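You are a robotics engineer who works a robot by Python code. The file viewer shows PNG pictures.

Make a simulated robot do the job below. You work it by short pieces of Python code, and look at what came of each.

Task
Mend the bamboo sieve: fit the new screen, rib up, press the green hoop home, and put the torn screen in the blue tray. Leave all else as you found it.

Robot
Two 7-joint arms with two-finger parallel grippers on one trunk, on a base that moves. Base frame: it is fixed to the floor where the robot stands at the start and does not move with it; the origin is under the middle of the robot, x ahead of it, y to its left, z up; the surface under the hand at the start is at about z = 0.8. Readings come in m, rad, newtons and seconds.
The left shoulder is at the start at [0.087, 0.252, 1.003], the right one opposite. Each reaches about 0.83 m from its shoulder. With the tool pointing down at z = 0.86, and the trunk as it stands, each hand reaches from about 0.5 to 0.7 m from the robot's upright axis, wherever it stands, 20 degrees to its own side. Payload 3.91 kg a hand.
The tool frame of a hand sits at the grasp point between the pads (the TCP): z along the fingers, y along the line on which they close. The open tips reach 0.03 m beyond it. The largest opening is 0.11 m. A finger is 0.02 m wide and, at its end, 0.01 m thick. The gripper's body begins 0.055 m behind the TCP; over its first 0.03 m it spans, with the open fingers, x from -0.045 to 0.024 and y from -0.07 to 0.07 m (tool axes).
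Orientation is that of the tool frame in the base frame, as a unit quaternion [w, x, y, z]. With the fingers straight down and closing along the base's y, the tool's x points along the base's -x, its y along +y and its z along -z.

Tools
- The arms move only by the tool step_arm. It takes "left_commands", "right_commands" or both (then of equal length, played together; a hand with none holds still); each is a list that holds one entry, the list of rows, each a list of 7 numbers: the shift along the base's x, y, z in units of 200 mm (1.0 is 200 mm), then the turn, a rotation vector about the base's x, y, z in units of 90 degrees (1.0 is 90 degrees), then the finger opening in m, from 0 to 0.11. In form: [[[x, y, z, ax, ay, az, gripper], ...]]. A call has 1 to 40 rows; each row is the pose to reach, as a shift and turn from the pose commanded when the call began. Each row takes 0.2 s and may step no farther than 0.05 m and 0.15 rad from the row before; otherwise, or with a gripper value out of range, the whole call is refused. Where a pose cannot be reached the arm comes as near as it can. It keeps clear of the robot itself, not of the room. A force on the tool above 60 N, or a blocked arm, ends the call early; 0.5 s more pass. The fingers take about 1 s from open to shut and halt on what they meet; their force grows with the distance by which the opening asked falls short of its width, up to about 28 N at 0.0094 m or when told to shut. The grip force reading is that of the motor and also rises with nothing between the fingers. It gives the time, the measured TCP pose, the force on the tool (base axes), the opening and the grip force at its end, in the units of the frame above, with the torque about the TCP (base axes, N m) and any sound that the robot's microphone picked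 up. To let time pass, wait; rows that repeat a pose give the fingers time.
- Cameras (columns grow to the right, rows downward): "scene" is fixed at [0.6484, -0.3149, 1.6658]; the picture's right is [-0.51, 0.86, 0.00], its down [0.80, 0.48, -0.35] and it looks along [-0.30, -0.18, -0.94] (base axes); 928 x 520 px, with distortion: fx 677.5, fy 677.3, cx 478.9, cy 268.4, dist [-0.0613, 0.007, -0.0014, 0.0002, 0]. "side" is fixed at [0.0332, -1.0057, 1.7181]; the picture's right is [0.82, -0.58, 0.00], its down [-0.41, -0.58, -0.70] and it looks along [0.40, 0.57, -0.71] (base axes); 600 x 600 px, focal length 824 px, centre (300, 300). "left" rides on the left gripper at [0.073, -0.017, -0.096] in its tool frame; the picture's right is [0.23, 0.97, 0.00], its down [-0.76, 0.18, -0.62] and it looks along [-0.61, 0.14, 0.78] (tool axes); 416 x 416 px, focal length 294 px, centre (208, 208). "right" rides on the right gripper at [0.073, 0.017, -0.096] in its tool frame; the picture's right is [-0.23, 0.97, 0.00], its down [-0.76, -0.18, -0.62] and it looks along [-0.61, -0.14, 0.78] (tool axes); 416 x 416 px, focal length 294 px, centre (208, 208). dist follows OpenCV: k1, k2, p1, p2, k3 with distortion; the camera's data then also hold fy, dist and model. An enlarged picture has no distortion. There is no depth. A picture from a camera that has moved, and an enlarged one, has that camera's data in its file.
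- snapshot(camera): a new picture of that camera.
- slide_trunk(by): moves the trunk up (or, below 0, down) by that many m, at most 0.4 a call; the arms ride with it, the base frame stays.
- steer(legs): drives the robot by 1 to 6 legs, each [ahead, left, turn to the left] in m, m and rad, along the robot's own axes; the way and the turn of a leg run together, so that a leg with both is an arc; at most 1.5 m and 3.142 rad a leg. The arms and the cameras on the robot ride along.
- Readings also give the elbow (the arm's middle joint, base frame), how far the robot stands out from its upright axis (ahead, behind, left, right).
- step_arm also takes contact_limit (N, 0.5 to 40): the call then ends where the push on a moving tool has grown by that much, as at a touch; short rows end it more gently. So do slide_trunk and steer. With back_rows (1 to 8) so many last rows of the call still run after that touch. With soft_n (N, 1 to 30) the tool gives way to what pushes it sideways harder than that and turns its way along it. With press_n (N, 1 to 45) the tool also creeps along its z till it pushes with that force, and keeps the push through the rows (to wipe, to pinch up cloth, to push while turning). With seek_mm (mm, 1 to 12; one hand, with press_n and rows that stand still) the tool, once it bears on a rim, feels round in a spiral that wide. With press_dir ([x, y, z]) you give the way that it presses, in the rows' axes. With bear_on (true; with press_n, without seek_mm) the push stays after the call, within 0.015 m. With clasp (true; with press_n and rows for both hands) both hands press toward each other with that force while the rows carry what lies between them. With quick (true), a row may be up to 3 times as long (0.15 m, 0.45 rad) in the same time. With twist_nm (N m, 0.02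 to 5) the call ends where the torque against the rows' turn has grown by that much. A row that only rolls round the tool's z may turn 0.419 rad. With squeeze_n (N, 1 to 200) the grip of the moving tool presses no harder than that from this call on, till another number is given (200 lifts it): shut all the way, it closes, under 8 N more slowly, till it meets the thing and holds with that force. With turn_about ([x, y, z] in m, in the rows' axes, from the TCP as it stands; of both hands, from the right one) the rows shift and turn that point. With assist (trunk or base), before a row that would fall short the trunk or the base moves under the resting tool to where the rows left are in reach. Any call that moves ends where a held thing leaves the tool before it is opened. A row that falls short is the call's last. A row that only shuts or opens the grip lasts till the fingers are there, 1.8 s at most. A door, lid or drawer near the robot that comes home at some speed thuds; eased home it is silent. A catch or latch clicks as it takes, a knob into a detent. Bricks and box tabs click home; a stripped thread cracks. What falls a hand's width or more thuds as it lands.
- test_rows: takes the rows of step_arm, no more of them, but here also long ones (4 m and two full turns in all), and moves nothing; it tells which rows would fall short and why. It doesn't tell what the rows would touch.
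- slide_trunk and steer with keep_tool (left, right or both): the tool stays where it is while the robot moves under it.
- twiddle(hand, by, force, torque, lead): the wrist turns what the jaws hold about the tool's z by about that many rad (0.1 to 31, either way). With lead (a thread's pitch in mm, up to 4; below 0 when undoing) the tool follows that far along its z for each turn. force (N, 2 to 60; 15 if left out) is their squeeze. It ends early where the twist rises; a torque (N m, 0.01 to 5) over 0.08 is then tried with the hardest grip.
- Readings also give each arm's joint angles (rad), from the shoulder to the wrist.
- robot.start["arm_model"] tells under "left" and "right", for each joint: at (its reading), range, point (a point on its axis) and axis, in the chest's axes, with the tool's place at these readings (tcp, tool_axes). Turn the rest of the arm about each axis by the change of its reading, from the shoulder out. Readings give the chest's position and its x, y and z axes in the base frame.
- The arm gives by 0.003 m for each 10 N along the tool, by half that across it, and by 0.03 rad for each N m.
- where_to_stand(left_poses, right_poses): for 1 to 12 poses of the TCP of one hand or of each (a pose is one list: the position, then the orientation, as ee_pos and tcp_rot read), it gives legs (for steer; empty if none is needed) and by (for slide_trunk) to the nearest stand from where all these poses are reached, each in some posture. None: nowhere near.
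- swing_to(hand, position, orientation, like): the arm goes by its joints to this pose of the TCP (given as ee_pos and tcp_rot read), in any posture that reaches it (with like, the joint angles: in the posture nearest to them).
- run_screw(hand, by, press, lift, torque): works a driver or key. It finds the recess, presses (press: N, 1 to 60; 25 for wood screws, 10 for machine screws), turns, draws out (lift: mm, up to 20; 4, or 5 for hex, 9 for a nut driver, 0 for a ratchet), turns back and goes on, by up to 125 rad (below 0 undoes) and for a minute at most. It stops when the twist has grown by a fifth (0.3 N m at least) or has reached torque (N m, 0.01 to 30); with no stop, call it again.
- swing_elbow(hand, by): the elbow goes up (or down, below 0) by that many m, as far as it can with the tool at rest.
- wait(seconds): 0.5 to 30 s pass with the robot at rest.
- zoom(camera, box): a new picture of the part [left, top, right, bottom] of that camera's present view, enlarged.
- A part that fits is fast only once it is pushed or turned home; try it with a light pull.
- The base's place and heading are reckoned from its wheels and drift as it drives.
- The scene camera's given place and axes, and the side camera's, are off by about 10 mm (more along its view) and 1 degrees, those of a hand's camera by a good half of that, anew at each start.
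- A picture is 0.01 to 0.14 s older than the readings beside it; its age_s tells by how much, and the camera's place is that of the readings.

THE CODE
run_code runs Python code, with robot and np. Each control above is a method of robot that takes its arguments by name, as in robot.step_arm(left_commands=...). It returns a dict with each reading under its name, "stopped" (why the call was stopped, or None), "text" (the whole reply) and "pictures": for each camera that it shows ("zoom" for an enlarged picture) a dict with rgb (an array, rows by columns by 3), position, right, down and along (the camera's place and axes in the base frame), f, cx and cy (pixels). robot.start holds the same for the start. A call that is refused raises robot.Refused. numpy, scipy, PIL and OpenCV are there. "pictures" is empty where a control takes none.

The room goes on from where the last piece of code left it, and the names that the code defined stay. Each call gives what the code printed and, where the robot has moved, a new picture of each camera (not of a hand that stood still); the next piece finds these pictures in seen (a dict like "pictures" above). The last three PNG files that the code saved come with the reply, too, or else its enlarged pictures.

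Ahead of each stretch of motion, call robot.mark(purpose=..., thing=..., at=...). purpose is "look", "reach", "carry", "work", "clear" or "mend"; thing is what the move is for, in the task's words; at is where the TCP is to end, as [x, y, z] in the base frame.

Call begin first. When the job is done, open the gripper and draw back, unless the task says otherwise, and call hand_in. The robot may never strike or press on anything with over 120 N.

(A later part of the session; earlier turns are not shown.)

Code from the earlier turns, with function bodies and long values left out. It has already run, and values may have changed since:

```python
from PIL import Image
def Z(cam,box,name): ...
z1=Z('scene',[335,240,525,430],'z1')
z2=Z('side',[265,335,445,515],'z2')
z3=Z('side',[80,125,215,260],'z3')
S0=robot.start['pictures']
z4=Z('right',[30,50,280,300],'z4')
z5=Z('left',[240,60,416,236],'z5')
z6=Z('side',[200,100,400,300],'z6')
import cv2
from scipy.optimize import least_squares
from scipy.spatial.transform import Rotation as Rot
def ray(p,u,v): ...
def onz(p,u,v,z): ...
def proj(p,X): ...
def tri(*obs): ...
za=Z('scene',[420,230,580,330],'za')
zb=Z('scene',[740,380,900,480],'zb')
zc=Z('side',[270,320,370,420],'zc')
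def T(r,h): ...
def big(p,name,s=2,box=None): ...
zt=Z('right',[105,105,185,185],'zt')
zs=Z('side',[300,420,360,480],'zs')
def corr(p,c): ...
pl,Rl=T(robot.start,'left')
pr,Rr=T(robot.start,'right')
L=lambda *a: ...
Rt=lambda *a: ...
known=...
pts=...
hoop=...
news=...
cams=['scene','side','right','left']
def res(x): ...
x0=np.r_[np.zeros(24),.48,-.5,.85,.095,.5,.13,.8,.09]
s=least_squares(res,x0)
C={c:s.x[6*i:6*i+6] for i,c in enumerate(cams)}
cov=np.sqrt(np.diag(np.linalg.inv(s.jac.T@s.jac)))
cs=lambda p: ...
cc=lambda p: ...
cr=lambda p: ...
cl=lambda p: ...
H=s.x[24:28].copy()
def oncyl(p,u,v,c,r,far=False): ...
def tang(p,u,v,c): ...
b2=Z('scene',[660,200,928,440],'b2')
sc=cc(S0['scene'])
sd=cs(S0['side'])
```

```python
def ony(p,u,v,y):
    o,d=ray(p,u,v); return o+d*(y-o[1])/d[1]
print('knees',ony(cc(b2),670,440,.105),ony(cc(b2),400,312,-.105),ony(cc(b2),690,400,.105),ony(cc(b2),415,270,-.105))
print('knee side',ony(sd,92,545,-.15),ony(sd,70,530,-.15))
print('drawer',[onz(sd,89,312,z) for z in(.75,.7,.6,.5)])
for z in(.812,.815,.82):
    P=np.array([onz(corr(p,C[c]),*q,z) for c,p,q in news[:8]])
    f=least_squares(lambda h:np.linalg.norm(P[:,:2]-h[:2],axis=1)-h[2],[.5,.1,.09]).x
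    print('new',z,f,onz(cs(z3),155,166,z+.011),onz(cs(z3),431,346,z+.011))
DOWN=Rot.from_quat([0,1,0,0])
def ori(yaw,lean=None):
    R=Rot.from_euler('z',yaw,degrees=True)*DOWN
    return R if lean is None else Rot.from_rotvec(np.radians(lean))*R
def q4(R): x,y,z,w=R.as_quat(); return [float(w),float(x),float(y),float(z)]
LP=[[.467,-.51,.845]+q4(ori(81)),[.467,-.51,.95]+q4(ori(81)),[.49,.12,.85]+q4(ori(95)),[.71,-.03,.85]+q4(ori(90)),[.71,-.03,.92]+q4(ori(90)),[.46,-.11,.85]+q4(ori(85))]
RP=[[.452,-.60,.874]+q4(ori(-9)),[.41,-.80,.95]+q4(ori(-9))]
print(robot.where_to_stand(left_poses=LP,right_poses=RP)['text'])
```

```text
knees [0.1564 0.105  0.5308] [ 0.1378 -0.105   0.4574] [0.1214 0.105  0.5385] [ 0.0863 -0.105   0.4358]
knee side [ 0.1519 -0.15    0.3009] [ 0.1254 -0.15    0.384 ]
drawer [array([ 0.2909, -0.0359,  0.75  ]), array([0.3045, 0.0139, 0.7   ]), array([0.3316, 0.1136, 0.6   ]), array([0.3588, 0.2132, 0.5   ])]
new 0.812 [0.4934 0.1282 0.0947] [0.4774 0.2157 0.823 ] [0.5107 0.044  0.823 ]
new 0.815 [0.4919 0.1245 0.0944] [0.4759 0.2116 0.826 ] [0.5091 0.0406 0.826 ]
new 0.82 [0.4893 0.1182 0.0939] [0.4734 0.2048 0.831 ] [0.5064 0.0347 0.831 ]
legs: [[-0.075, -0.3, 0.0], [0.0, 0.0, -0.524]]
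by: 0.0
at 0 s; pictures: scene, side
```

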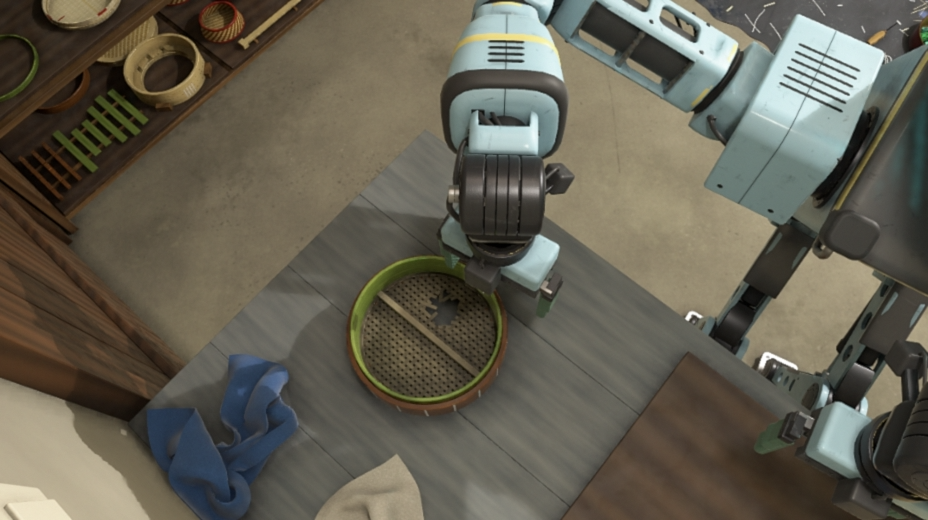

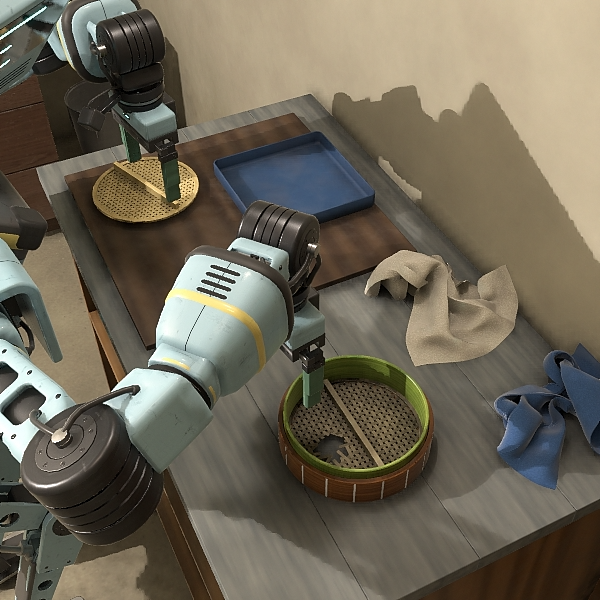

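```python
th=np.radians(-29); V=np.array([[np.sin(th),-(1-np.cos(th))],[1-np.cos(th),np.sin(th)]])/th
a=np.linalg.solve(V,[-0.055,-0.295]); print(a)
robot.mark(purpose='reach',thing='bamboo sieve',at=[0.396,-0.449,0.954])
last=robot.steer(legs=[[float(a[0]),float(a[1]),float(th)]],keep_tool='both'); print(last['text'])
```

```text
[ 0.0208 -0.3026]
t: 3.9
left_ee_pos: [0.4268, -0.0705, 1.0107]
left_tcp_rot: [0.001, 0.002, 1.0, 0.0]
left_ft_force: [0.4, -0.2, 0.4]
left_wrist_torque: [-0.03, 0.01, 0.02]
left_width: 0.1099
left_finger_force: 0.0
left_joint angles: [2.351, 0.737, -1.089, 2.08, -1.15, 2.009, -1.426]
left_elbow: [0.4421, 0.2043, 1.0589]
right_ee_pos: [0.3954, -0.4516, 0.9535]
right_tcp_rot: [0.001, 0.0, 1.0, 0.001]
right_ft_force: [0.4, -1.0, 0.3]
right_wrist_torque: [0.02, -0.01, -0.01]
right_width: 0.1102
right_finger_force: 0.0
right_joint angles: [0.002, 2.562, 0.808, 1.955, 2.26, -1.234, 0.693]
right_elbow: [0.1492, -0.6219, 1.2265]
trunk travel left (down, up): [-0.262, 0.252]
robot x, y, heading: [-0.0058, -0.1531, -0.253]
stands out: [0.517, 0.32, 0.531, 0.494]
chest position: [0.0613, -0.1691, 1.0141]
chest axes: [[0.7876, -0.203, -0.5819], [0.2497, 0.9683, 0.0002], [0.5634, -0.1454, 0.8133]]
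cut short: leg 1
at 4 s; pictures: scene, side
```

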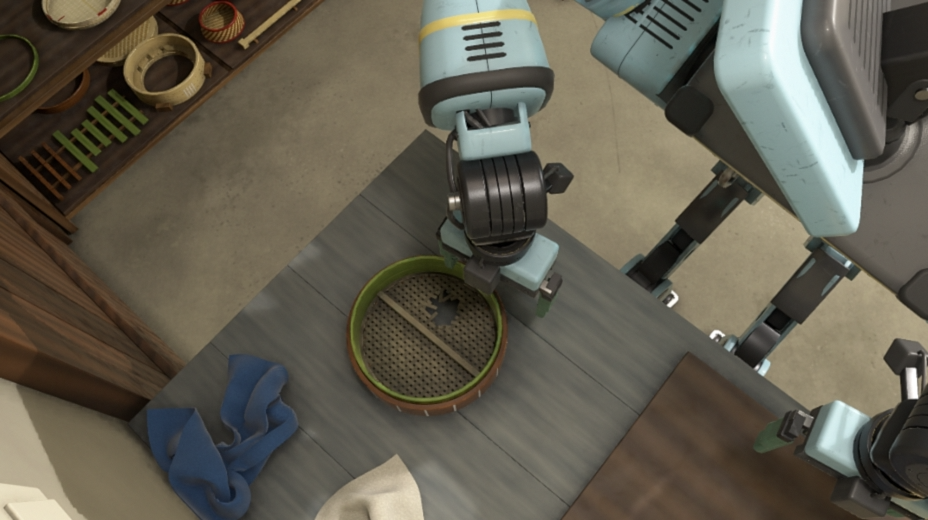

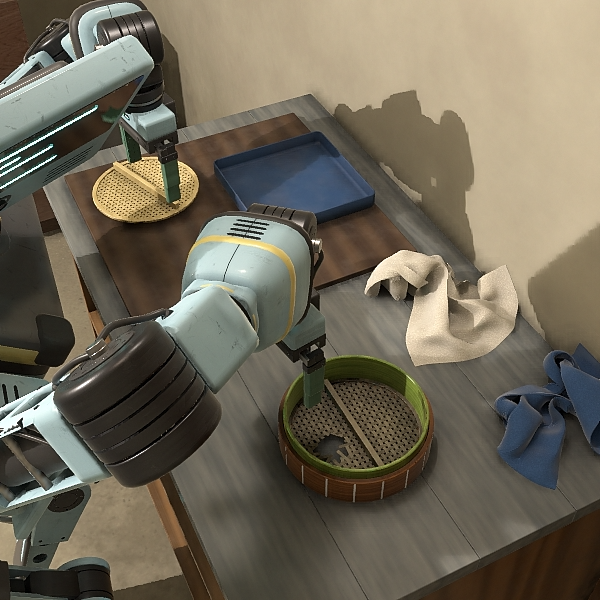

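```python
x,y,h=last['robot x, y, heading']; th=np.radians(-29)-h
V=np.array([[np.sin(th),-(1-np.cos(th))],[1-np.cos(th),np.sin(th)]])/th
d=Rot.from_euler('z',-h).apply([-0.055-x,-0.295-y,0])[:2]; a=np.linalg.solve(V,d); print(a)
e=np.array([-0.055,-0.295,0])+Rot.from_euler('z',th).apply(np.array(last['left_ee_pos'])-[x,y,0])
robot.mark(purpose='reach',thing='bamboo sieve',at=e.tolist())
last=robot.steer(legs=[[float(a[0]),float(a[1]),float(th)]]); print(last['text'])
```

```text
[ 0.0069 -0.1504]
t: 6.0
left_ee_pos: [0.3848, -0.3239, 1.0086]
left_tcp_rot: [0.0, 0.13, 0.992, 0.0]
left_ft_force: [0.3, -0.1, -0.2]
left_wrist_torque: [-0.04, 0.03, 0.01]
left_width: 0.1099
left_finger_force: 0.0
left_joint angles: [2.351, 0.738, -1.089, 2.08, -1.15, 2.011, -1.426]
left_elbow: [0.4668, -0.0628, 1.0587]
right_ee_pos: [0.2584, -0.6843, 0.9538]
right_tcp_rot: [0.002, 0.125, 0.992, 0.002]
right_ft_force: [-0.3, -0.4, -0.1]
right_wrist_torque: [-0.01, 0.05, 0.02]
right_width: 0.1102
right_finger_force: 0.1
right_joint angles: [0.002, 2.56, 0.808, 1.955, 2.26, -1.234, 0.693]
right_elbow: [-0.021, -0.7862, 1.2279]
trunk travel left (down, up): [-0.262, 0.252]
robot x, y, heading: [-0.053, -0.29, -0.513]
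stands out: [0.517, 0.32, 0.532, 0.493]
chest position: [0.0054, -0.3273, 1.0139]
chest axes: [[0.7107, -0.3952, -0.582], [0.4855, 0.8742, -0.0006], [0.5091, -0.2822, 0.8132]]
at 6 s; pictures: scene, right, left, side
```

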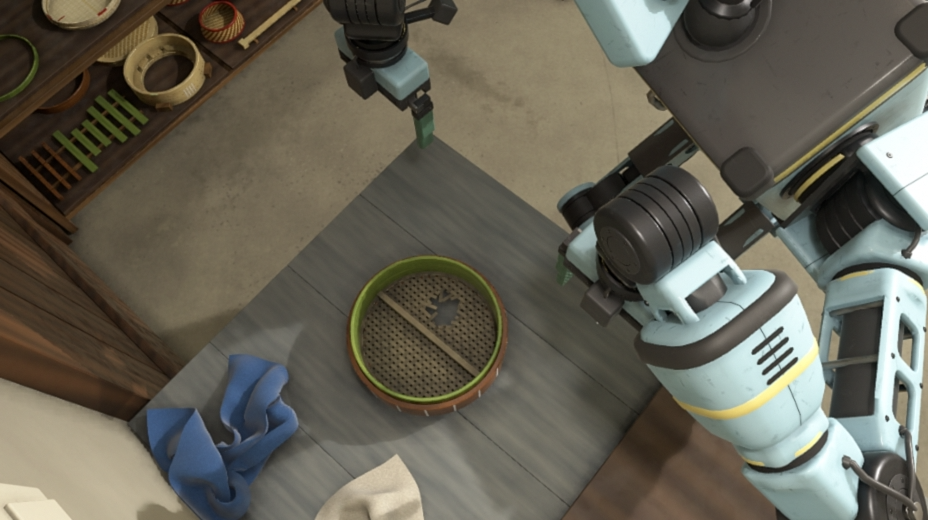

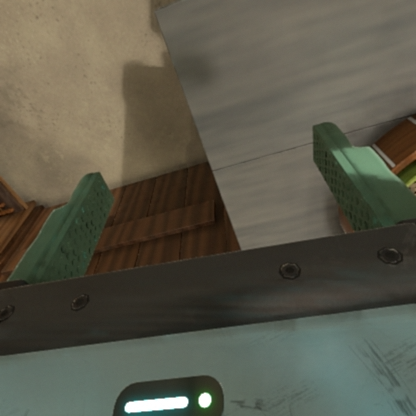

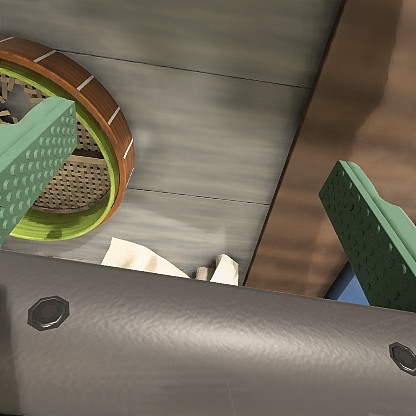

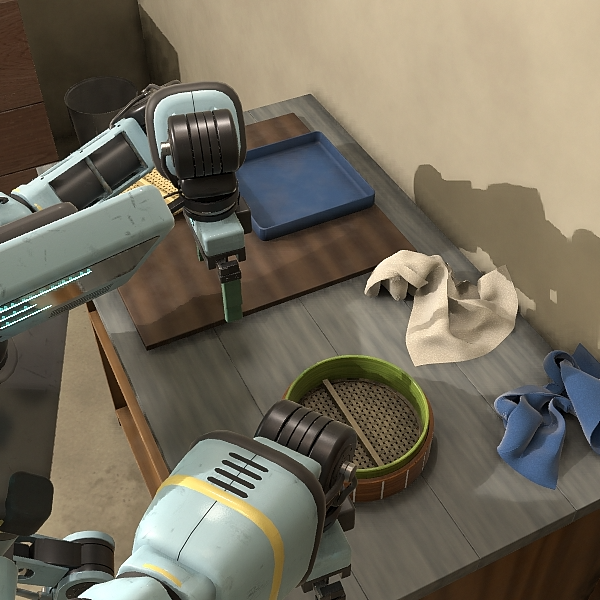

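```python
S1=dict(seen); st1=last
ref_sc=Z('scene',[340,245,520,425],'ref_sc'); ref_sd=Z('side',[270,340,440,510],'ref_sd'); tr=Z('side',[220,110,390,280],'tr')
def overlay(p,Xs,name,s=1,col=(255,0,0)):
    im=cv2.resize(p['rgb'],None,fx=s,fy=s,interpolation=cv2.INTER_CUBIC).copy()
    for u,v in proj(p,np.array(Xs)):
        if abs(u)<5e3 and abs(v)<5e3: cv2.circle(im,(int(round(u*s)),int(round(v*s))),2,col,-1)
    Image.fromarray(im).save(name+'.png')
def tips(r,h):
    p,R=T(r,h); w=r[h+'_width']/2
    return [p+R.apply([a*x,b*y,.03]) for a in(-1,1) for b in(-1,1) for x,y in((.01,w),(.009,w+.009))]
f1=Z('scene',[380,90,470,160],'f1'); f2=Z('scene',[530,240,620,310],'f2'); f3=Z('side',[190,250,280,340],'f3')
TT=tips(last,'left')+tips(last,'right')
overlay(cc(f1),TT,'f1');overlay(cc(f2),TT,'f2');overlay(cs(f3),TT,'f3')
print(proj(cc(f1),np.array(TT[8:])),proj(cc(f2),np.array(TT[:8])),proj(cs(f3),np.array(TT[:8])))
```

```text
ref_sc {'position': array([ 0.6485, -0.3149,  1.6658]), 'right': array([-0.5134,  0.8582,  0.    ]), 'down': array([ 0.8024,  0.48  , -0.3545]), 'along': array([-0.3042, -0.182 , -0.935 ]), 'f': 1937.8, 'cx': 604.9, 'cy': 66.9, 'age_s': 0.038, 'rgb': (518, 928, 3)}
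ref_sd {'position': array([ 0.0332, -1.0057,  1.7181]), 'right': array([ 0.8176, -0.5758,  0.    ]), 'down': array([-0.4113, -0.5839, -0.6999]), 'along': array([ 0.403 ,  0.5722, -0.7142]), 'f': 2909.1, 'cx': 105.9, 'cy': -141.2, 'age_s': 0.025, 'rgb': (600, 600, 3)}
tr {'position': array([ 0.0332, -1.0057,  1.7181]), 'right': array([ 0.8176, -0.5758,  0.    ]), 'down': array([-0.4113, -0.5839, -0.6999]), 'along': array([ 0.403 ,  0.5722, -0.7142]), 'f': 2909.1, 'cx': 282.4, 'cy': 670.6, 'age_s': 0.025, 'rgb': (600, 600, 3)}
f1 {'position': array([ 0.6485, -0.3149,  1.6658]), 'right': array([-0.5134,  0.8582,  0.    ]), 'down': array([ 0.8024,  0.48  , -0.3545]), 'along': array([-0.3042, -0.182 , -0.935 ]), 'f': 4966.9, 'cx': 861.1, 'cy': 1314.1, 'age_s': 0.038, 'rgb': (518, 928, 3)}
f2 {'position': array([ 0.6485, -0.3149,  1.6658]), 'right': array([-0.5134,  0.8582,  0.    ]), 'down': array([ 0.8024,  0.48  , -0.3545]), 'along': array([-0.3042, -0.182 , -0.935 ]), 'f': 4997.5, 'cx': -246.5, 'cy': 209.8, 'age_s': 0.038, 'rgb': (518, 928, 3)}
f3 {'position': array([ 0.0332, -1.0057,  1.7181]), 'right': array([ 0.8176, -0.5758,  0.    ]), 'down': array([-0.4113, -0.5839, -0.6999]), 'along': array([ 0.403 ,  0.5722, -0.7142]), 'f': 5495.0, 'cx': 733.3, 'cy': 333.3, 'age_s': 0.025, 'rgb': (600, 600, 3)}
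[[ -7.2382  17.8839]
 [-35.9217 -14.6061]
 [410.6817 388.9625]
 [450.3422 416.8689]
 [ 76.3431 -47.9715]
 [ 39.2596 -73.5665]
 [494.763  318.6614]
 [526.0466 353.2528]] [[ 361.0973  337.2965]
 [ 320.838   291.5859]
 [ 935.6667  863.8997]
 [ 989.6185  904.0945]
 [ 454.6984  247.3654]
 [ 405.067   211.164 ]
 [1029.2589  766.4836]
 [1073.8369  815.8305]] [[339.8226 432.987 ]
 [349.5601 467.0071]
 [171.3183  63.0663]
 [153.7237  36.1181]
 [237.4258 460.7521]
 [256.9293 492.2846]
 [ 74.9471  87.3216]
 [ 67.406   57.7163]]
at 6 s; pictures: f1.png, f2.png, f3.png
```

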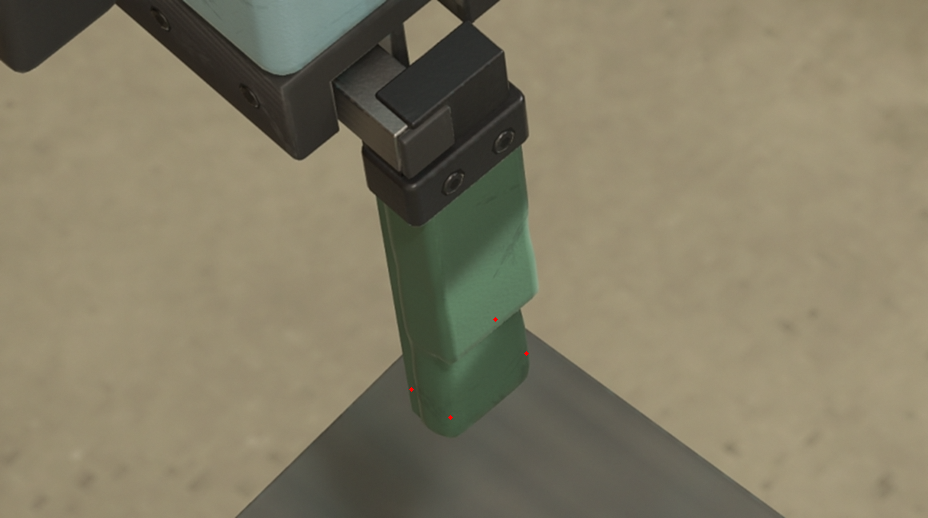

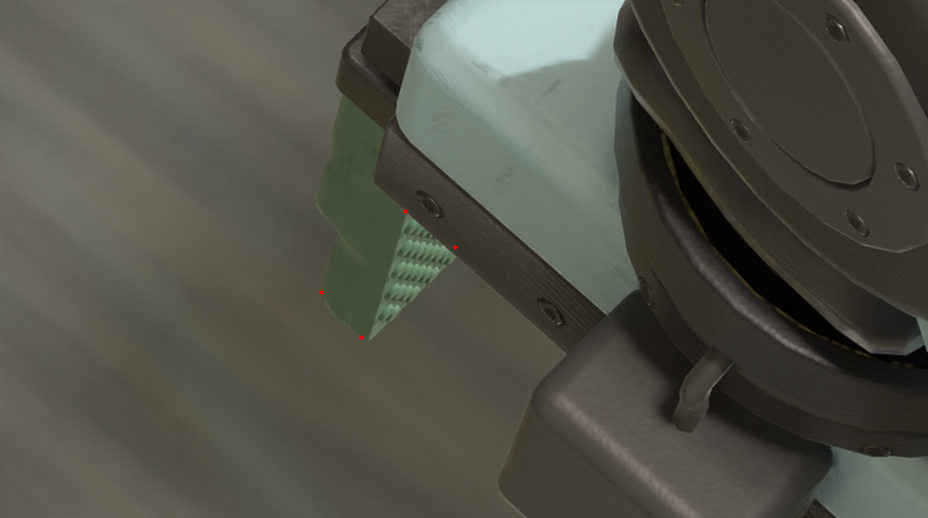

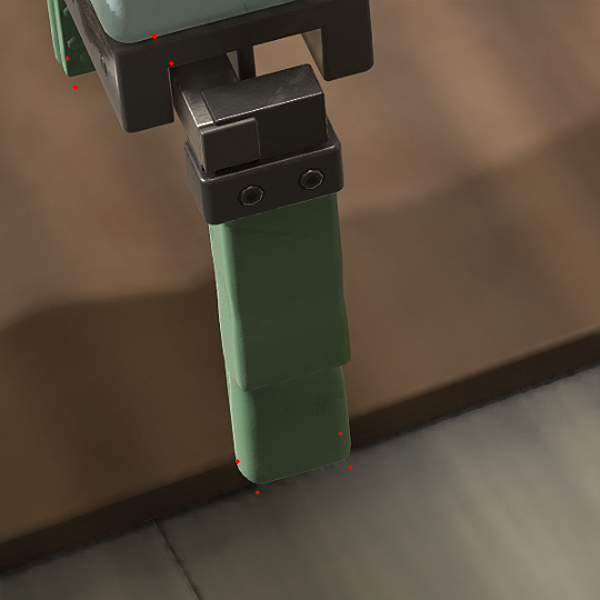

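```python
from scipy.interpolate import BSpline
from scipy.spatial.transform import Slerp
CMD={h:T(last,h) for h in('left','right')}; GR={'left':.11,'right':.11}
def curve(P):
    P=np.array(P,float); n=len(P); k=min(2,n-1)
    t=np.r_[np.zeros(k),np.linspace(0,1,n-k+1),np.ones(k)]
    X=BSpline(t,P,k)(np.linspace(0,1,400)); s=np.r_[0,np.cumsum(np.linalg.norm(np.diff(X,axis=0),axis=1))]
    return X,s
def ease(n):
    t=(np.arange(n)+.5)/n; v=np.minimum(1,np.minimum(t,1-t)/.25+.1); u=np.cumsum(v); return u/u[-1]
def plan(n=None,step=.04,rstep=.13,**hands):
    # hand=dict(via=[...],R=,g=,rs=(a,b),gs=(a,b))
    D={}; need=1
    for h,m in hands.items():
        p0,R0=CMD[h]; X,s=curve([p0]+list(m.get('via',[p0]))); rv=(m.get('R',R0)*R0.inv()).as_rotvec()
        a,b=m.get('rs',(0,1)); D[h]=(X,s,rv)
        need=max(need,1.3*s[-1]/step,1.3*np.linalg.norm(rv)/(b-a)/rstep)
    n=n or int(np.ceil(need)); u=ease(n); out={}
    for h,m in hands.items():
        X,s,rv=D[h]; rows=[]; g1=m.get('g',GR[h])
        for w in u:
            p=np.array([np.interp(w*s[-1],s,X[:,i]) for i in range(3)]) if s[-1]>1e-9 else X[0]
            f=lambda ab:np.clip((w-ab[0])/(ab[1]-ab[0]),0,1)
            rows.append([float(v) for v in np.r_[(p-CMD[h][0])/.2,rv*f(m.get('rs',(0,1)))/(np.pi/2),np.clip(GR[h]+(g1-GR[h])*f(m.get('gs',(0,.8))),0,.11)]])
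        out[h+'_commands']=[rows]
    return out
def show(r):
    print('t',r['t'],'stopped',r['stopped'])
    for h in('left','right'):
        p,R=T(r,h); print(h,p,'rot',np.degrees((R*DOWN.inv()).as_rotvec()).round(1),'F',r[h+'_ft_force'],'M',r[h+'_wrist_torque'],'w',r[h+'_width'],r[h+'_finger_force'],'q',r[h+'_joint angles'])
    for l in r['text'].split('\n'):
        if not l.startswith(('t:','left_','right_','trunk','robot x','stands','chest')): print('  >',l)
        elif 'mean' in l: print('  >',l)
def run(rows,**kw):
    global last
    last=robot.step_arm(**rows,**kw)
    for k,v in rows.items():
        h=k.split('_')[0]; e=np.array(v[0][-1]); GR[h]=float(e[6])
        if last['stopped'] or 'press_n' in kw or 'soft_n' in kw: CMD[h]=T(last,h)
        else: CMD[h]=(CMD[h][0]+e[:3]*.2,Rot.from_rotvec(e[3:6]*np.pi/2)*CMD[h][1])
    show(last); return last
c0=np.array([.465,-.511,0]); ribd=np.array([.162,.987,0])
YR=-14.; er=Rot.from_euler('z',YR,degrees=True).apply([0,-1,0])
RL=ori(-12,-15*np.array([.978,-.208,0])); RR=ori(YR)
pL=c0+.02*ribd+[0,0,.875]-RL.apply([0,0,.03]); pR=c0+.092*er+[0,0,.91]
rows=plan(left=dict(via=[pL+[0,.01,.05],pL],R=RL,g=0),right=dict(via=[pR+[0,0,.04],pR],R=RR,g=.03))
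print(pL,pR,len(rows['left_commands'][0])); print(robot.test_rows(**rows)['text'])
r2=plan(left=dict(via=[pL+[0,.01,.05],pL,pL-[0,0,.052]],R=RL,g=0),right=dict(via=[pR+[0,0,.04],pR,pR-[0,0,.036]],R=RR,g=.03))
print(robot.test_rows(**r2)['text'])
```

```text
[ 0.4699 -0.4837  0.904 ] [ 0.4427 -0.6003  0.91  ] 8
right hand would fall short: row 3, 4, 5, 6, 7, 8 (row 3: joint 2 at its end (1 is at the shoulder); short by 0.01 m and 0.0 rad; another posture of the arm reaches the last pose; with assist the robot looks for a place from which the rows are in reach)
right hand would fall short: row 3, 4, 5, 6, 7, 8, 9 (row 3: joint 2 at its end (1 is at the shoulder); short by 0.012 m and 0.0 rad; another posture of the arm reaches the last pose; with assist the robot looks for a place from which the rows are in reach)
at 6 s; pictures: scene, side
```

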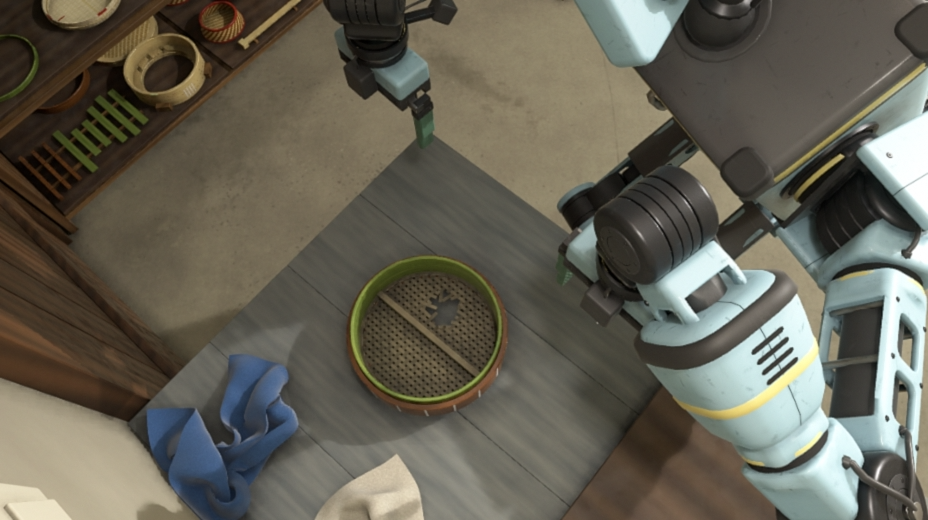

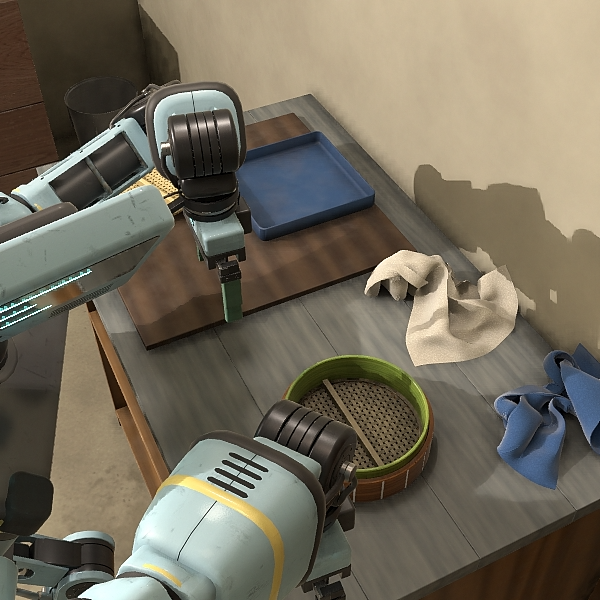

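```python
AM=robot.start['arm_model']
def fk(h,q,r=None):
    r=r or last; m=AM[h]; R=np.eye(3); t=np.zeros(3); J=[]
    for i in range(7):
        a=np.array(m['axis'][i]);p=np.array(m['point'][i]); J.append(R@p+t)
        Ri=Rot.from_rotvec(a/np.linalg.norm(a)*(q[i]-m['at'][i])).as_matrix(); t=R@(p-Ri@p)+t; R=R@Ri
    A=np.array(r['chest axes']).T; c=np.array(r['chest position'])
    return c+A@(R@np.array(m['tcp'])+t),Rot.from_matrix(A@R@np.array(m['tool_axes']).T),np.array([c+A@j for j in J])
for h in('left','right'):
    p,R,J=fk(h,last[h+'_joint angles']); print(p,last[h+'_ee_pos'],q4(R),J[1],J[3])
def ik(h,p,R,q0,w=.003):
    rg=np.array(AM[h]['range']); q0=np.clip(q0,rg[:,0]+.02,rg[:,1]-.02)
    def f(q):
        a,b,J=fk(h,q); return np.r_[a-p,.3*(b*R.inv()).as_rotvec(),w*(q-q0)]
    s=least_squares(f,q0,bounds=(rg[:,0],rg[:,1])); return s.x,np.linalg.norm(s.fun[:6])
qn=np.array(last['right_joint angles'])
for q0 in([2.0,.5,1.0,1.2,1.2,1.7,1.0],[2.0,.5,1.0,1.2,-2,-1.7,0],[2.0,.5,-1.0,1.2,2,-1.7,0.5],[2.0,.5,-1.0,1.2,-1.2,1.7,-2],[2.4,.5,-1.5,1.2,2,-1.5,0.5],qn,[-.5,2.5,1,1.2,2,-1.4,.5]):
    q,e=ik('right',pR,RR,np.array(q0)); print(q,round(e,4),fk('right',q)[2][3])
    if e<.002: print('   path',[fk('right',qn+(q-qn)*u)[0].round(2).tolist() for u in(.2,.4,.6,.8)])
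```

```text
[ 0.3857 -0.3235  1.0093] [0.3848, -0.3239, 1.0086] [0.0009296706531490668, 0.1282895760314371, 0.9917362950256102, 0.00020377199694679484] [ 0.142  -0.1149  1.0021] [ 0.4672 -0.0619  1.0575]
[ 0.2583 -0.6845  0.9541] [0.2584, -0.6843, 0.9538] [0.0015882230819266277, 0.12699478881522722, 0.9919020867010886, 0.00022706660716026442] [-0.1027 -0.5555  1.0024] [-0.0207 -0.7893  1.2266]
[ 2.4991 -0.4014  2.5656  0.3053  0.7288  1.7497  3.002 ] 0.0948 [ 0.2204 -0.6035  1.0729]
[ 2.0738  0.0915 -1.0458  1.24    1.2686 -2.0071  0.7864] 0.0003 [ 0.1863 -0.7214  0.978 ]
   path [[0.16, -0.9, 1.01], [0.09, -0.98, 0.92], [0.19, -0.93, 0.81], [0.35, -0.78, 0.82]]
[ 2.2515  0.1605 -1.3504  1.2401  1.5522 -1.8065  0.8212] 0.0 [ 0.1759 -0.7381  1.0288]
   path [[0.16, -0.9, 1.01], [0.1, -0.97, 0.92], [0.21, -0.91, 0.82], [0.36, -0.75, 0.84]]
[ 2.2432  0.1587 -1.3365  1.2404 -1.6014  1.8158 -2.3204] 0.0 [ 0.1763 -0.7378  1.0264]
   path [[0.26, -0.97, 1.11], [0.19, -1.08, 1.13], [0.31, -0.95, 1.05], [0.42, -0.68, 0.95]]
[ 2.4567  0.171  -1.687   1.2401  1.8401 -1.5898  0.7937] 0.0 [ 0.1658 -0.7359  1.0862]
   path [[0.16, -0.89, 1.01], [0.12, -0.96, 0.91], [0.24, -0.88, 0.83], [0.38, -0.72, 0.85]]
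[-0.7555  2.5656  1.5701  1.7359  1.7307 -1.4548  0.9044] 0.1084 [ 0.075  -0.8327  1.0594]
[-0.7558  2.5656  1.5705  1.7359  1.7305 -1.455   0.9044] 0.1084 [ 0.075  -0.8327  1.0593]
at 6 s; pictures: none, as the robot has not moved
```

```python
pS=np.array([.432,-.62,.955])
q,e=ik('right',pS,RR,np.array([2.4,.2,-1.55,1.24,1.7,-1.7,.8])); print(q,e)
robot.mark(purpose='reach',thing='green hoop',at=pS.tolist())
try:
    last=robot.swing_to(hand='right',position=pS.tolist(),orientation=q4(RR),like=q.tolist()); show(last); CMD['right']=T(last,'right')
except robot.Refused as ex: print('refused',ex)
```

```text
[ 2.4345  0.2151 -1.51    1.2325  1.76   -1.7529  0.7793] 3.324993933975088e-06
t 12.4 stopped None
left [ 0.3835 -0.3242  1.0092] rot [  0.    0.  -14.9] F [-0.4, -0.7, 0.0] M [-0.02, 0.03, -0.02] w 0.1099 0.1 q [2.351, 0.737, -1.089, 2.08, -1.148, 2.011, -1.426]
right [ 0.4311 -0.6212  0.9553] rot [ -0.1  -0.1 -14.3] F [0.6, -0.1, -0.7] M [-0.04, -0.01, 0.03] w 0.1102 0.1 q [2.386, 0.208, -1.429, 1.229, 1.691, -1.803, 0.789]
at 12 s; pictures: scene, right, side
```

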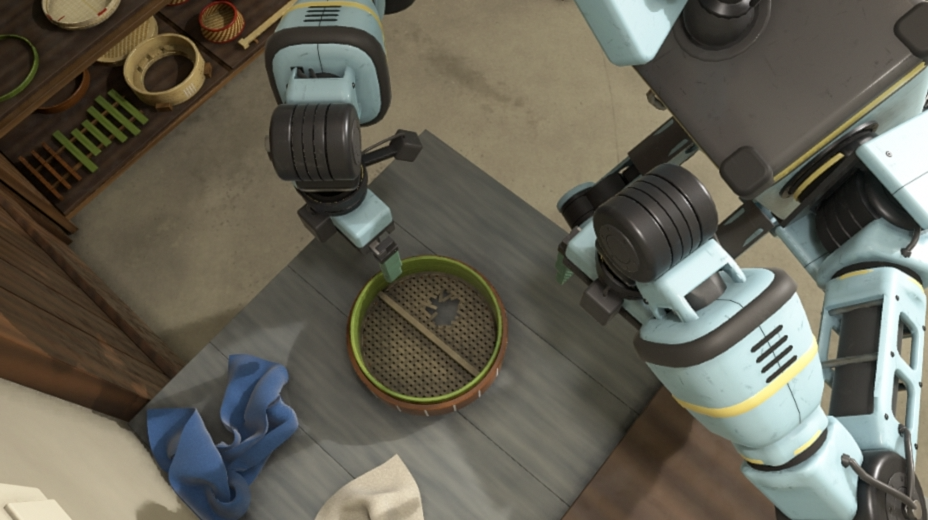

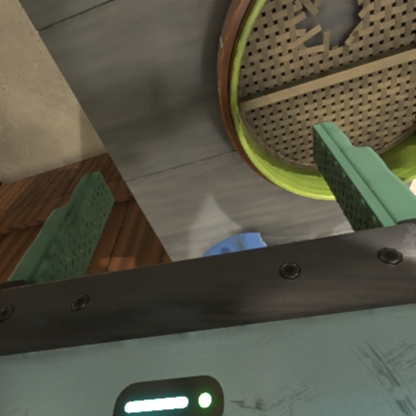

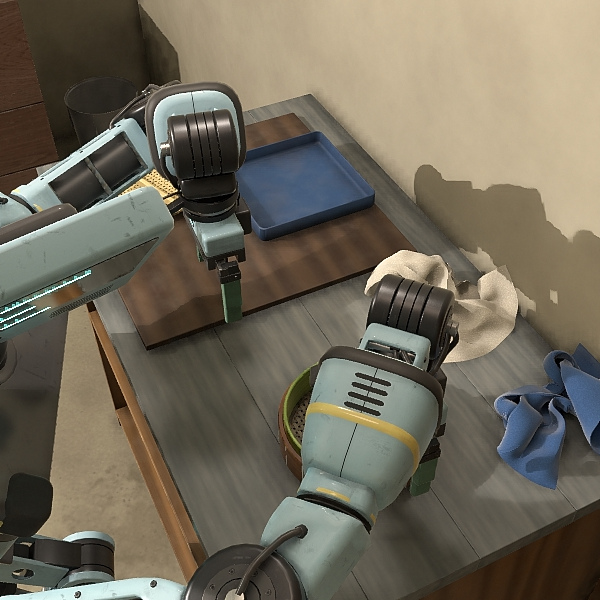

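```python
st2=last; S2=dict(seen)
g1=Z('right',[208,0,416,208],'g1'); big(g1,'g1',2)
g2=Z('left',[0,30,220,250],'g2'); big(g2,'g2',2)
g3=Z('scene',[345,225,435,305],'g3')
CMD['left']=T(last,'left')
rows=plan(left=dict(via=[pL+[0,.01,.05],pL],R=RL,g=0),right=dict(via=[pR+[0,0,.03],pR],R=RR,g=.03))
print(robot.test_rows(**rows)['text'])
r2=plan(left=dict(via=[pL+[0,.01,.05],pL,pL-[0,0,.052]],R=RL,g=0),right=dict(via=[pR+[0,0,.03],pR,pR-[0,0,.036]],R=RR,g=.03))
print(robot.test_rows(**r2)['text'])
```

```text
g1 {'position': array([ 0.3642, -0.5866,  1.0504]), 'right': array([ 0.4578,  0.889 , -0.0014]), 'down': array([ 0.6956, -0.3573,  0.6233]), 'along': array([ 0.5537, -0.2863, -0.7819]), 'f': 589.0, 'cx': 0.0, 'cy': 416.0, 'age_s': 0.014, 'rgb': (416, 416, 3)}
g2 {'position': array([ 0.3082, -0.3218,  1.1064]), 'right': array([ 0.0314,  0.9996, -0.0008]), 'down': array([ 0.78  , -0.024 ,  0.6253]), 'along': array([ 0.6249, -0.0203, -0.7804]), 'f': 556.9, 'cx': 393.3, 'cy': 336.6, 'age_s': 0.027, 'rgb': (416, 416, 3)}
g3 {'position': array([ 0.6485, -0.3149,  1.6658]), 'right': array([-0.5134,  0.8582,  0.    ]), 'down': array([ 0.8024,  0.48  , -0.3545]), 'along': array([-0.3042, -0.182 , -0.935 ]), 'f': 4376.2, 'cx': 1039.5, 'cy': 280.7, 'age_s': 0.018, 'rgb': (518, 928, 3)}
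every row is in reach
every row is in reach
at 12 s; pictures: scene, side, g1.png, g2.png, g3.png
```

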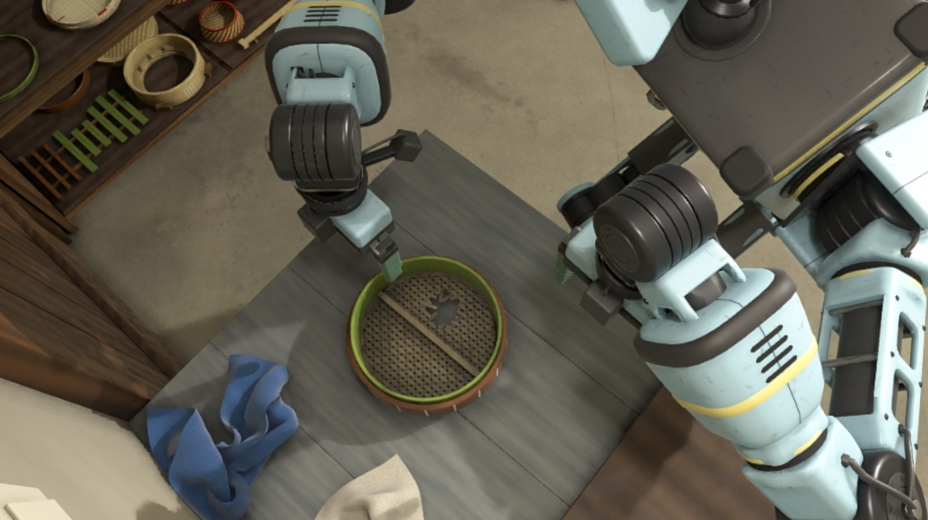

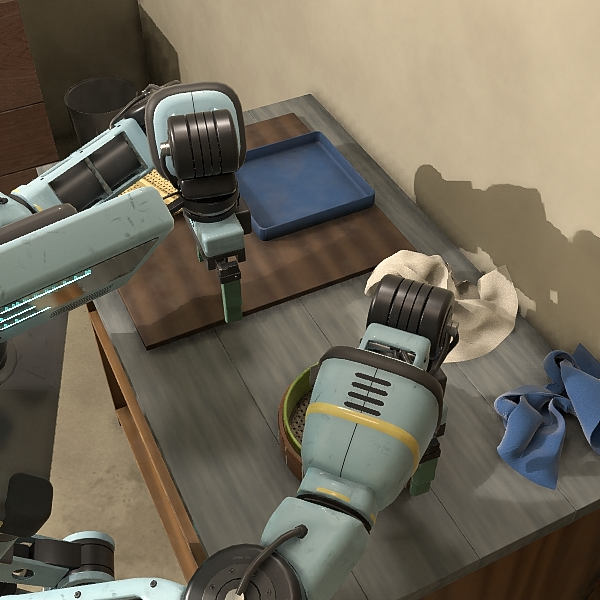

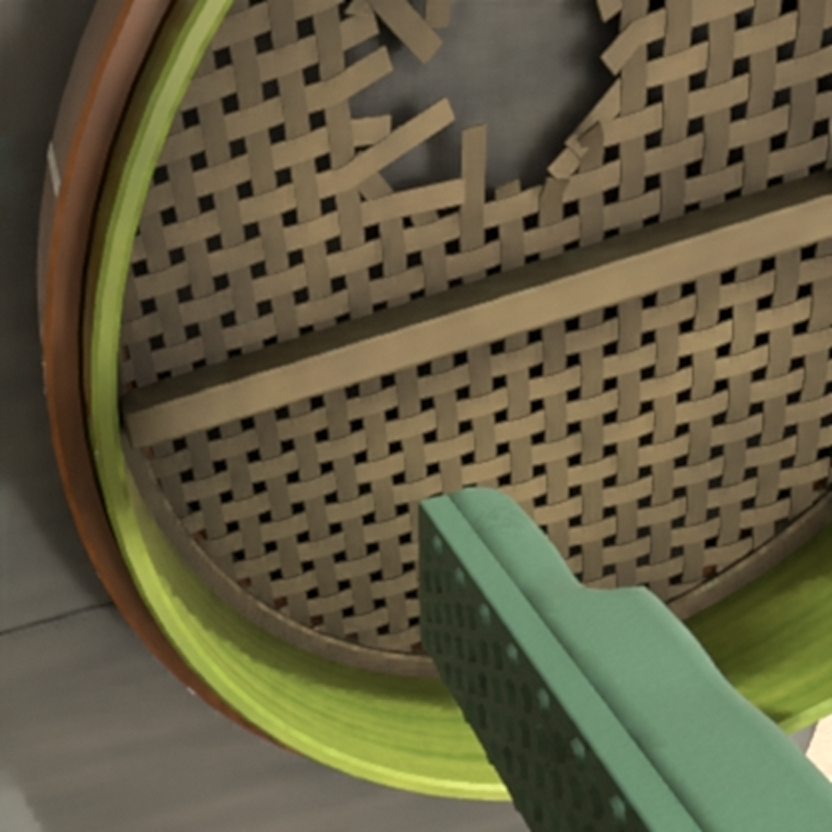

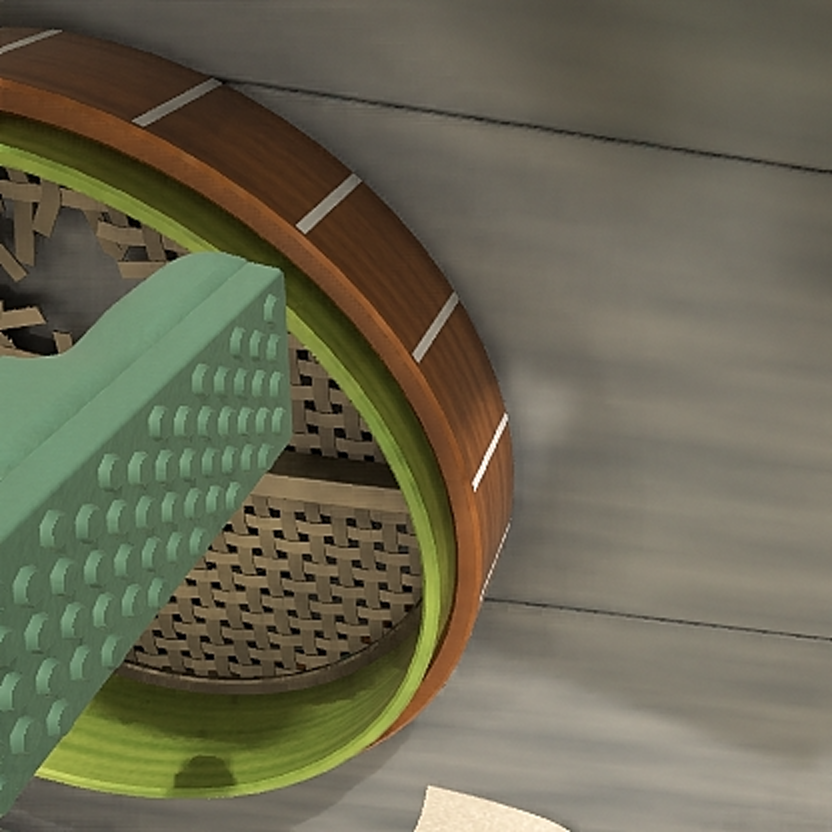

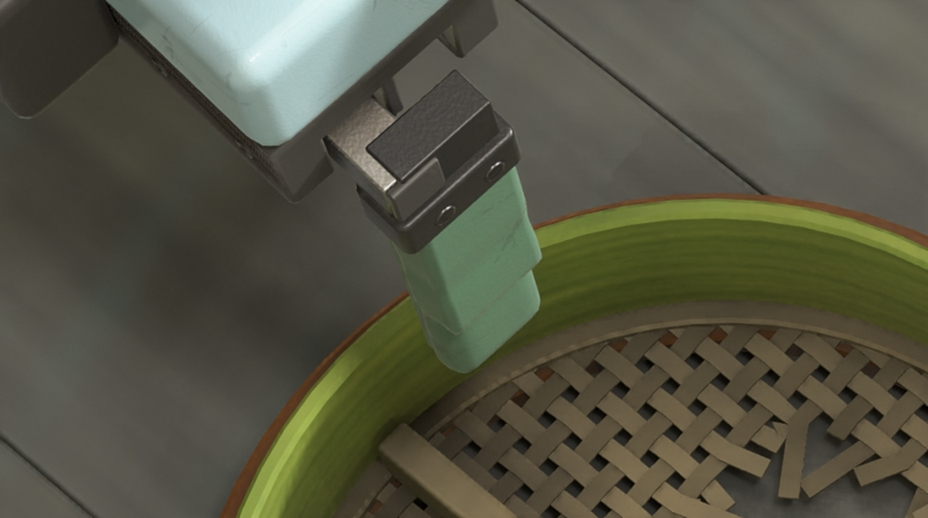

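```python
st0=robot.start
def unpack(x): return {c:x[6*i:6*i+6] for i,c in enumerate(cams)},x[24:27]
def drift(d,X): return Rot.from_euler('z',d[2]).apply(X-np.array([.46,-.5,0]))+np.array([.46+d[0],-.5+d[1],0])
def cam(c,p,st=None,x=None):
    Cc,d=unpack(XB if x is None else x)
    if c in('scene','side'): return corr(p,Cc[c])
    A=np.array([p['right'],p['down'],p['along']],float).T
    q=corr(p,np.r_[A@Cc[c][:3],A@Cc[c][3:]])
    if st is st0:
        q=corr(q,np.r_[drift(d,q['position'])-q['position'],0,0,d[2]])
    return q
# (camera,picture,pixel,state,hand,tool point)
KN=[('scene',za,(219,199),st0,'right',(-.01,-.055)),('scene',za,(186,183),st0,'right',(-.009,-.064)),('scene',za,(685,455),st0,'right',(-.009,.064)),('scene',za,(650,437),st0,'right',(-.01,.055)),
('scene',zb,(162,372),st0,'left',(-.01,-.055)),('scene',zb,(122,345),st0,'left',(-.009,-.064)),
('side',zc,(225,531),st0,'right',(.009,-.064)),('side',zc,(304,493),st0,'right',(-.009,-.064)),('side',zc,(200,505),st0,'right',(.01,-.055)),
('side',z3,(398,345),st0,'left',(.009,-.064)),('side',z3,(447,326),st0,'left',(-.009,-.064)),('side',z3,(222,168),st0,'left',(.01,.055)),('side',z3,(274,151),st0,'left',(-.01,.055)),
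('scene',f1,(412,411),st1,'right',(-.01,.055)),('scene',f1,(450,437),st1,'right',(-.009,.064)),('scene',f1,(528,374),st1,'right',(.009,.064)),
('scene',f2,(369,341),st1,'left',(-.01,-.055)),('scene',f2,(325,298),st1,'left',(-.009,-.064)),
('side',f3,(255,484),st1,'left',(.009,-.064)),('side',f3,(348,457),st1,'left',(-.009,-.064)),('side',f3,(67,77),st1,'left',(.01,.055)),
('scene',g3,(466,374),st2,'right',(-.009,.064)),('scene',g3,(540,303),st2,'right',(.009,.064)),('scene',g3,(436,356),st2,'right',(-.01,.055)),
('right',g1,(210,251.5),st2,'right',(.01,.055)),('right',g1,(210.5,320),st2,'right',(-.01,.055)),('right',z4,(115.5,202.5),st0,'right',(.01,-.055)),('right',z4,(140.5,248.5),st0,'right',(-.01,-.055)),
('left',g2,(141.5,134),st2,'left',(.01,-.055)),('left',g2,(145.5,219),st2,'left',(-.01,-.055)),('left',z5,(230,238),st0,'left',(.01,.055)),('left',z5,(186,315),st0,'left',(-.01,.055))]
PT=[[('right',zt,(196.5,249),st0),('side',zs,(391,273),None),('scene',za,(136,426),None),('right',g1,(237,63),st2),('left',g2,(31.5,166),st2)],
[('right',zt,(168.5,229),st0),('side',zs,(375,310),None),('scene',za,(136,401),None),('right',g1,(225,54),st2),('left',g2,(21,157),st2)],
[('right',zt,(144,180),st0),('side',zs,(334,398),None),('scene',za,(154,373),None),('right',g1,(216.5,26),st2),('left',g2,(10.5,138.5),st2)],
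[('right',z4,(369,220),st0),('side',zc,(333,356),None)],
[('right',g1,(67,215),st2),('scene',g3,(392,435),None)],
[('left',z5,(108,258),st0),('side',z3,(431,346),None)],
[('side',S0['side'],(146,345),None),('scene',b2,(316,321),None)],
[('right',S1['right'],(157,10),st1),('scene',S0['scene'],(427,129),None)]]
HP=[(c,p,q,st0) for c,p,q in hoop]+[('right',g1,(u/2,v/2),st2) for u,v in[(90,400),(112,540),(170,650),(300,756),(480,800)]]+[('left',g2,(u/2,v/2),st2) for u,v in[(40,777),(190,798),(340,765),(420,688),(443,580)]]
def res2(x):
    Cc,d=unpack(x); r=[]
    for c in cams:
        s_=1 if c in('scene','side') else .55
        r+=list(Cc[c][:3]/(.01*s_))+list(Cc[c][3:]/(.0175*s_))
    r+=list(d/[.005,.005,.01]); r.append((x[31]-.03)/.001)
    for c,p,q,st,h,t in KN:
        P,R=T(st,h); X=P+R.apply([*t,x[31]])
        if st is st0: X=drift(d,X)
        o,dd=ray(cam(c,p,st,x),*q); r+=list(np.cross(dd,X-o)/(.001 if c!=h else .0005))
    for ob in PT:
        O=[(cam(c,p,st,x),*q) for c,p,q,st in ob]; X,e=tri(*O)
        for o_ in O:
            o,dd=ray(*o_); r+=list(np.cross(dd,X-o)/.0007)
    h=x[27:31]
    for c,p,q,st in HP:
        X=onz(cam(c,p,st,x),*q,h[2]); r.append((np.linalg.norm(X[:2]-h[:2])-h[3])/.0008)
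    return np.array(r)
s2=least_squares(res2,np.r_[np.zeros(27),H,.03],loss='soft_l1'); XB=s2.x
print(unpack(XB),XB[27:],s2.cost,np.sqrt(np.diag(np.linalg.inv(s2.jac.T@s2.jac)))[24:]); print(s2.fun[-31:].round(1))
for ob in PT: print(tri(*[(cam(c,p,st),*q) for c,p,q,st in ob]))
H=XB[27:31].copy()
for q in[(137,123),(219,81),(301,228),(358,177),(418,359),(457,295)]: print('stripe',oncyl(cam('left',g2),q[0]/2,q[1]/2,H,.1015))
```

```text
({'scene': array([-0.0099, -0.0086, -0.0007, -0.0181,  0.0086, -0.008 ]), 'side': array([-0.0081,  0.0034,  0.0014,  0.0094,  0.0016, -0.0154]), 'right': array([ 0.0023,  0.0018, -0.0072,  0.0016, -0.0011,  0.0104]), 'left': array([ 0.0018,  0.0021,  0.0196, -0.0063, -0.0129, -0.0088])}, array([-0.0018, -0.0024, -0.0069])) [ 0.4649 -0.5123  0.8557  0.0949  0.03  ] 53.0630593320365 [0.0006 0.0006 0.0031 0.0008 0.0005 0.0016 0.0004 0.001 ]
[ 0.5  0.7  0.6  0.5  0.3 -0.4 -2.9  0.1 -0.1  0.8  0.8 -2.   2.3 -0.6
 -0.1 -1.5 -0.4  0.1 -2.9 -1.8 -0.  -0.3  0.6  0.6 -0.  -0.9  1.2 -0.3
 -0.1  0.3  0.7]
(array([ 0.4319, -0.5209,  0.8099]), [0.0004, 0.0003, 0.0001, 0.0003, 0.0006])
(array([ 0.4267, -0.5242,  0.8103]), [0.0005, 0.0002, 0.0005, 0.0005, 0.0007])
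(array([ 0.4175, -0.5262,  0.8062]), [0.0014, 0.0033, 0.0014, 0.0024, 0.0009])
(array([ 0.4796, -0.4277,  0.8247]), [0.0003, 0.0003])
(array([ 0.4498, -0.5981,  0.8228]), [0.0008, 0.0008])
(array([0.504 , 0.0237, 0.8377]), [0.0, 0.0])
(array([ 0.3131, -0.2101,  0.8111]), [0.0002, 0.0002])
(array([ 0.1921, -0.6873,  0.8017]), [0.0, 0.0])
stripe [ 0.3757 -0.464   0.8383]
stripe [ 0.3758 -0.4638  0.7968]
stripe [ 0.3981 -0.4359  0.838 ]
stripe [ 0.3982 -0.4358  0.7976]
stripe [ 0.4296 -0.4172  0.8375]
stripe [ 0.4288 -0.4175  0.7974]
at 12 s; pictures: none, as the robot has not moved
```

```python
c0=np.array([H[0],H[1],0]); ribd=np.array([.166,.986,0])
pL=c0+.02*ribd+[0,0,.838]-RL.apply([0,0,.03]); pR=c0+.0922*er+[0,0,.892]
rows=plan(step=.033,left=dict(via=[pL+[0,.005,.11],pL],R=RL,g=0,gs=(0,.7)),right=dict(via=[pR+[0,0,.035],pR],R=RR,g=.024))
print(robot.test_rows(**rows)['text'])
robot.mark(purpose='reach',thing='green hoop',at=pR.tolist())
run(rows);
```

```text
every row is in reach
t 14.9 stopped None
left [ 0.4695 -0.4855  0.868 ] rot [-14.7   1.5 -11.9] F [-0.2, -0.1, 0.4] M [0.02, 0.0, -0.02] w 0.0 20.3 q [2.194, 0.546, -1.429, 1.689, -1.522, 1.456, -1.698]
right [ 0.4434 -0.6006  0.8915] rot [ -0.2   0.1 -13.7] F [-0.4, 0.0, -0.5] M [0.0, 0.0, -0.01] w 0.0241 0.1 q [2.302, 0.171, -1.496, 1.244, 1.642, -1.698, 0.813]
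  > left joints allow a turn about the tool's z of: [1.222, -4.712]
  > right joints allow a turn about the tool's z of: [2.094, -3.665]
at 15 s; pictures: scene, right, left, side
```

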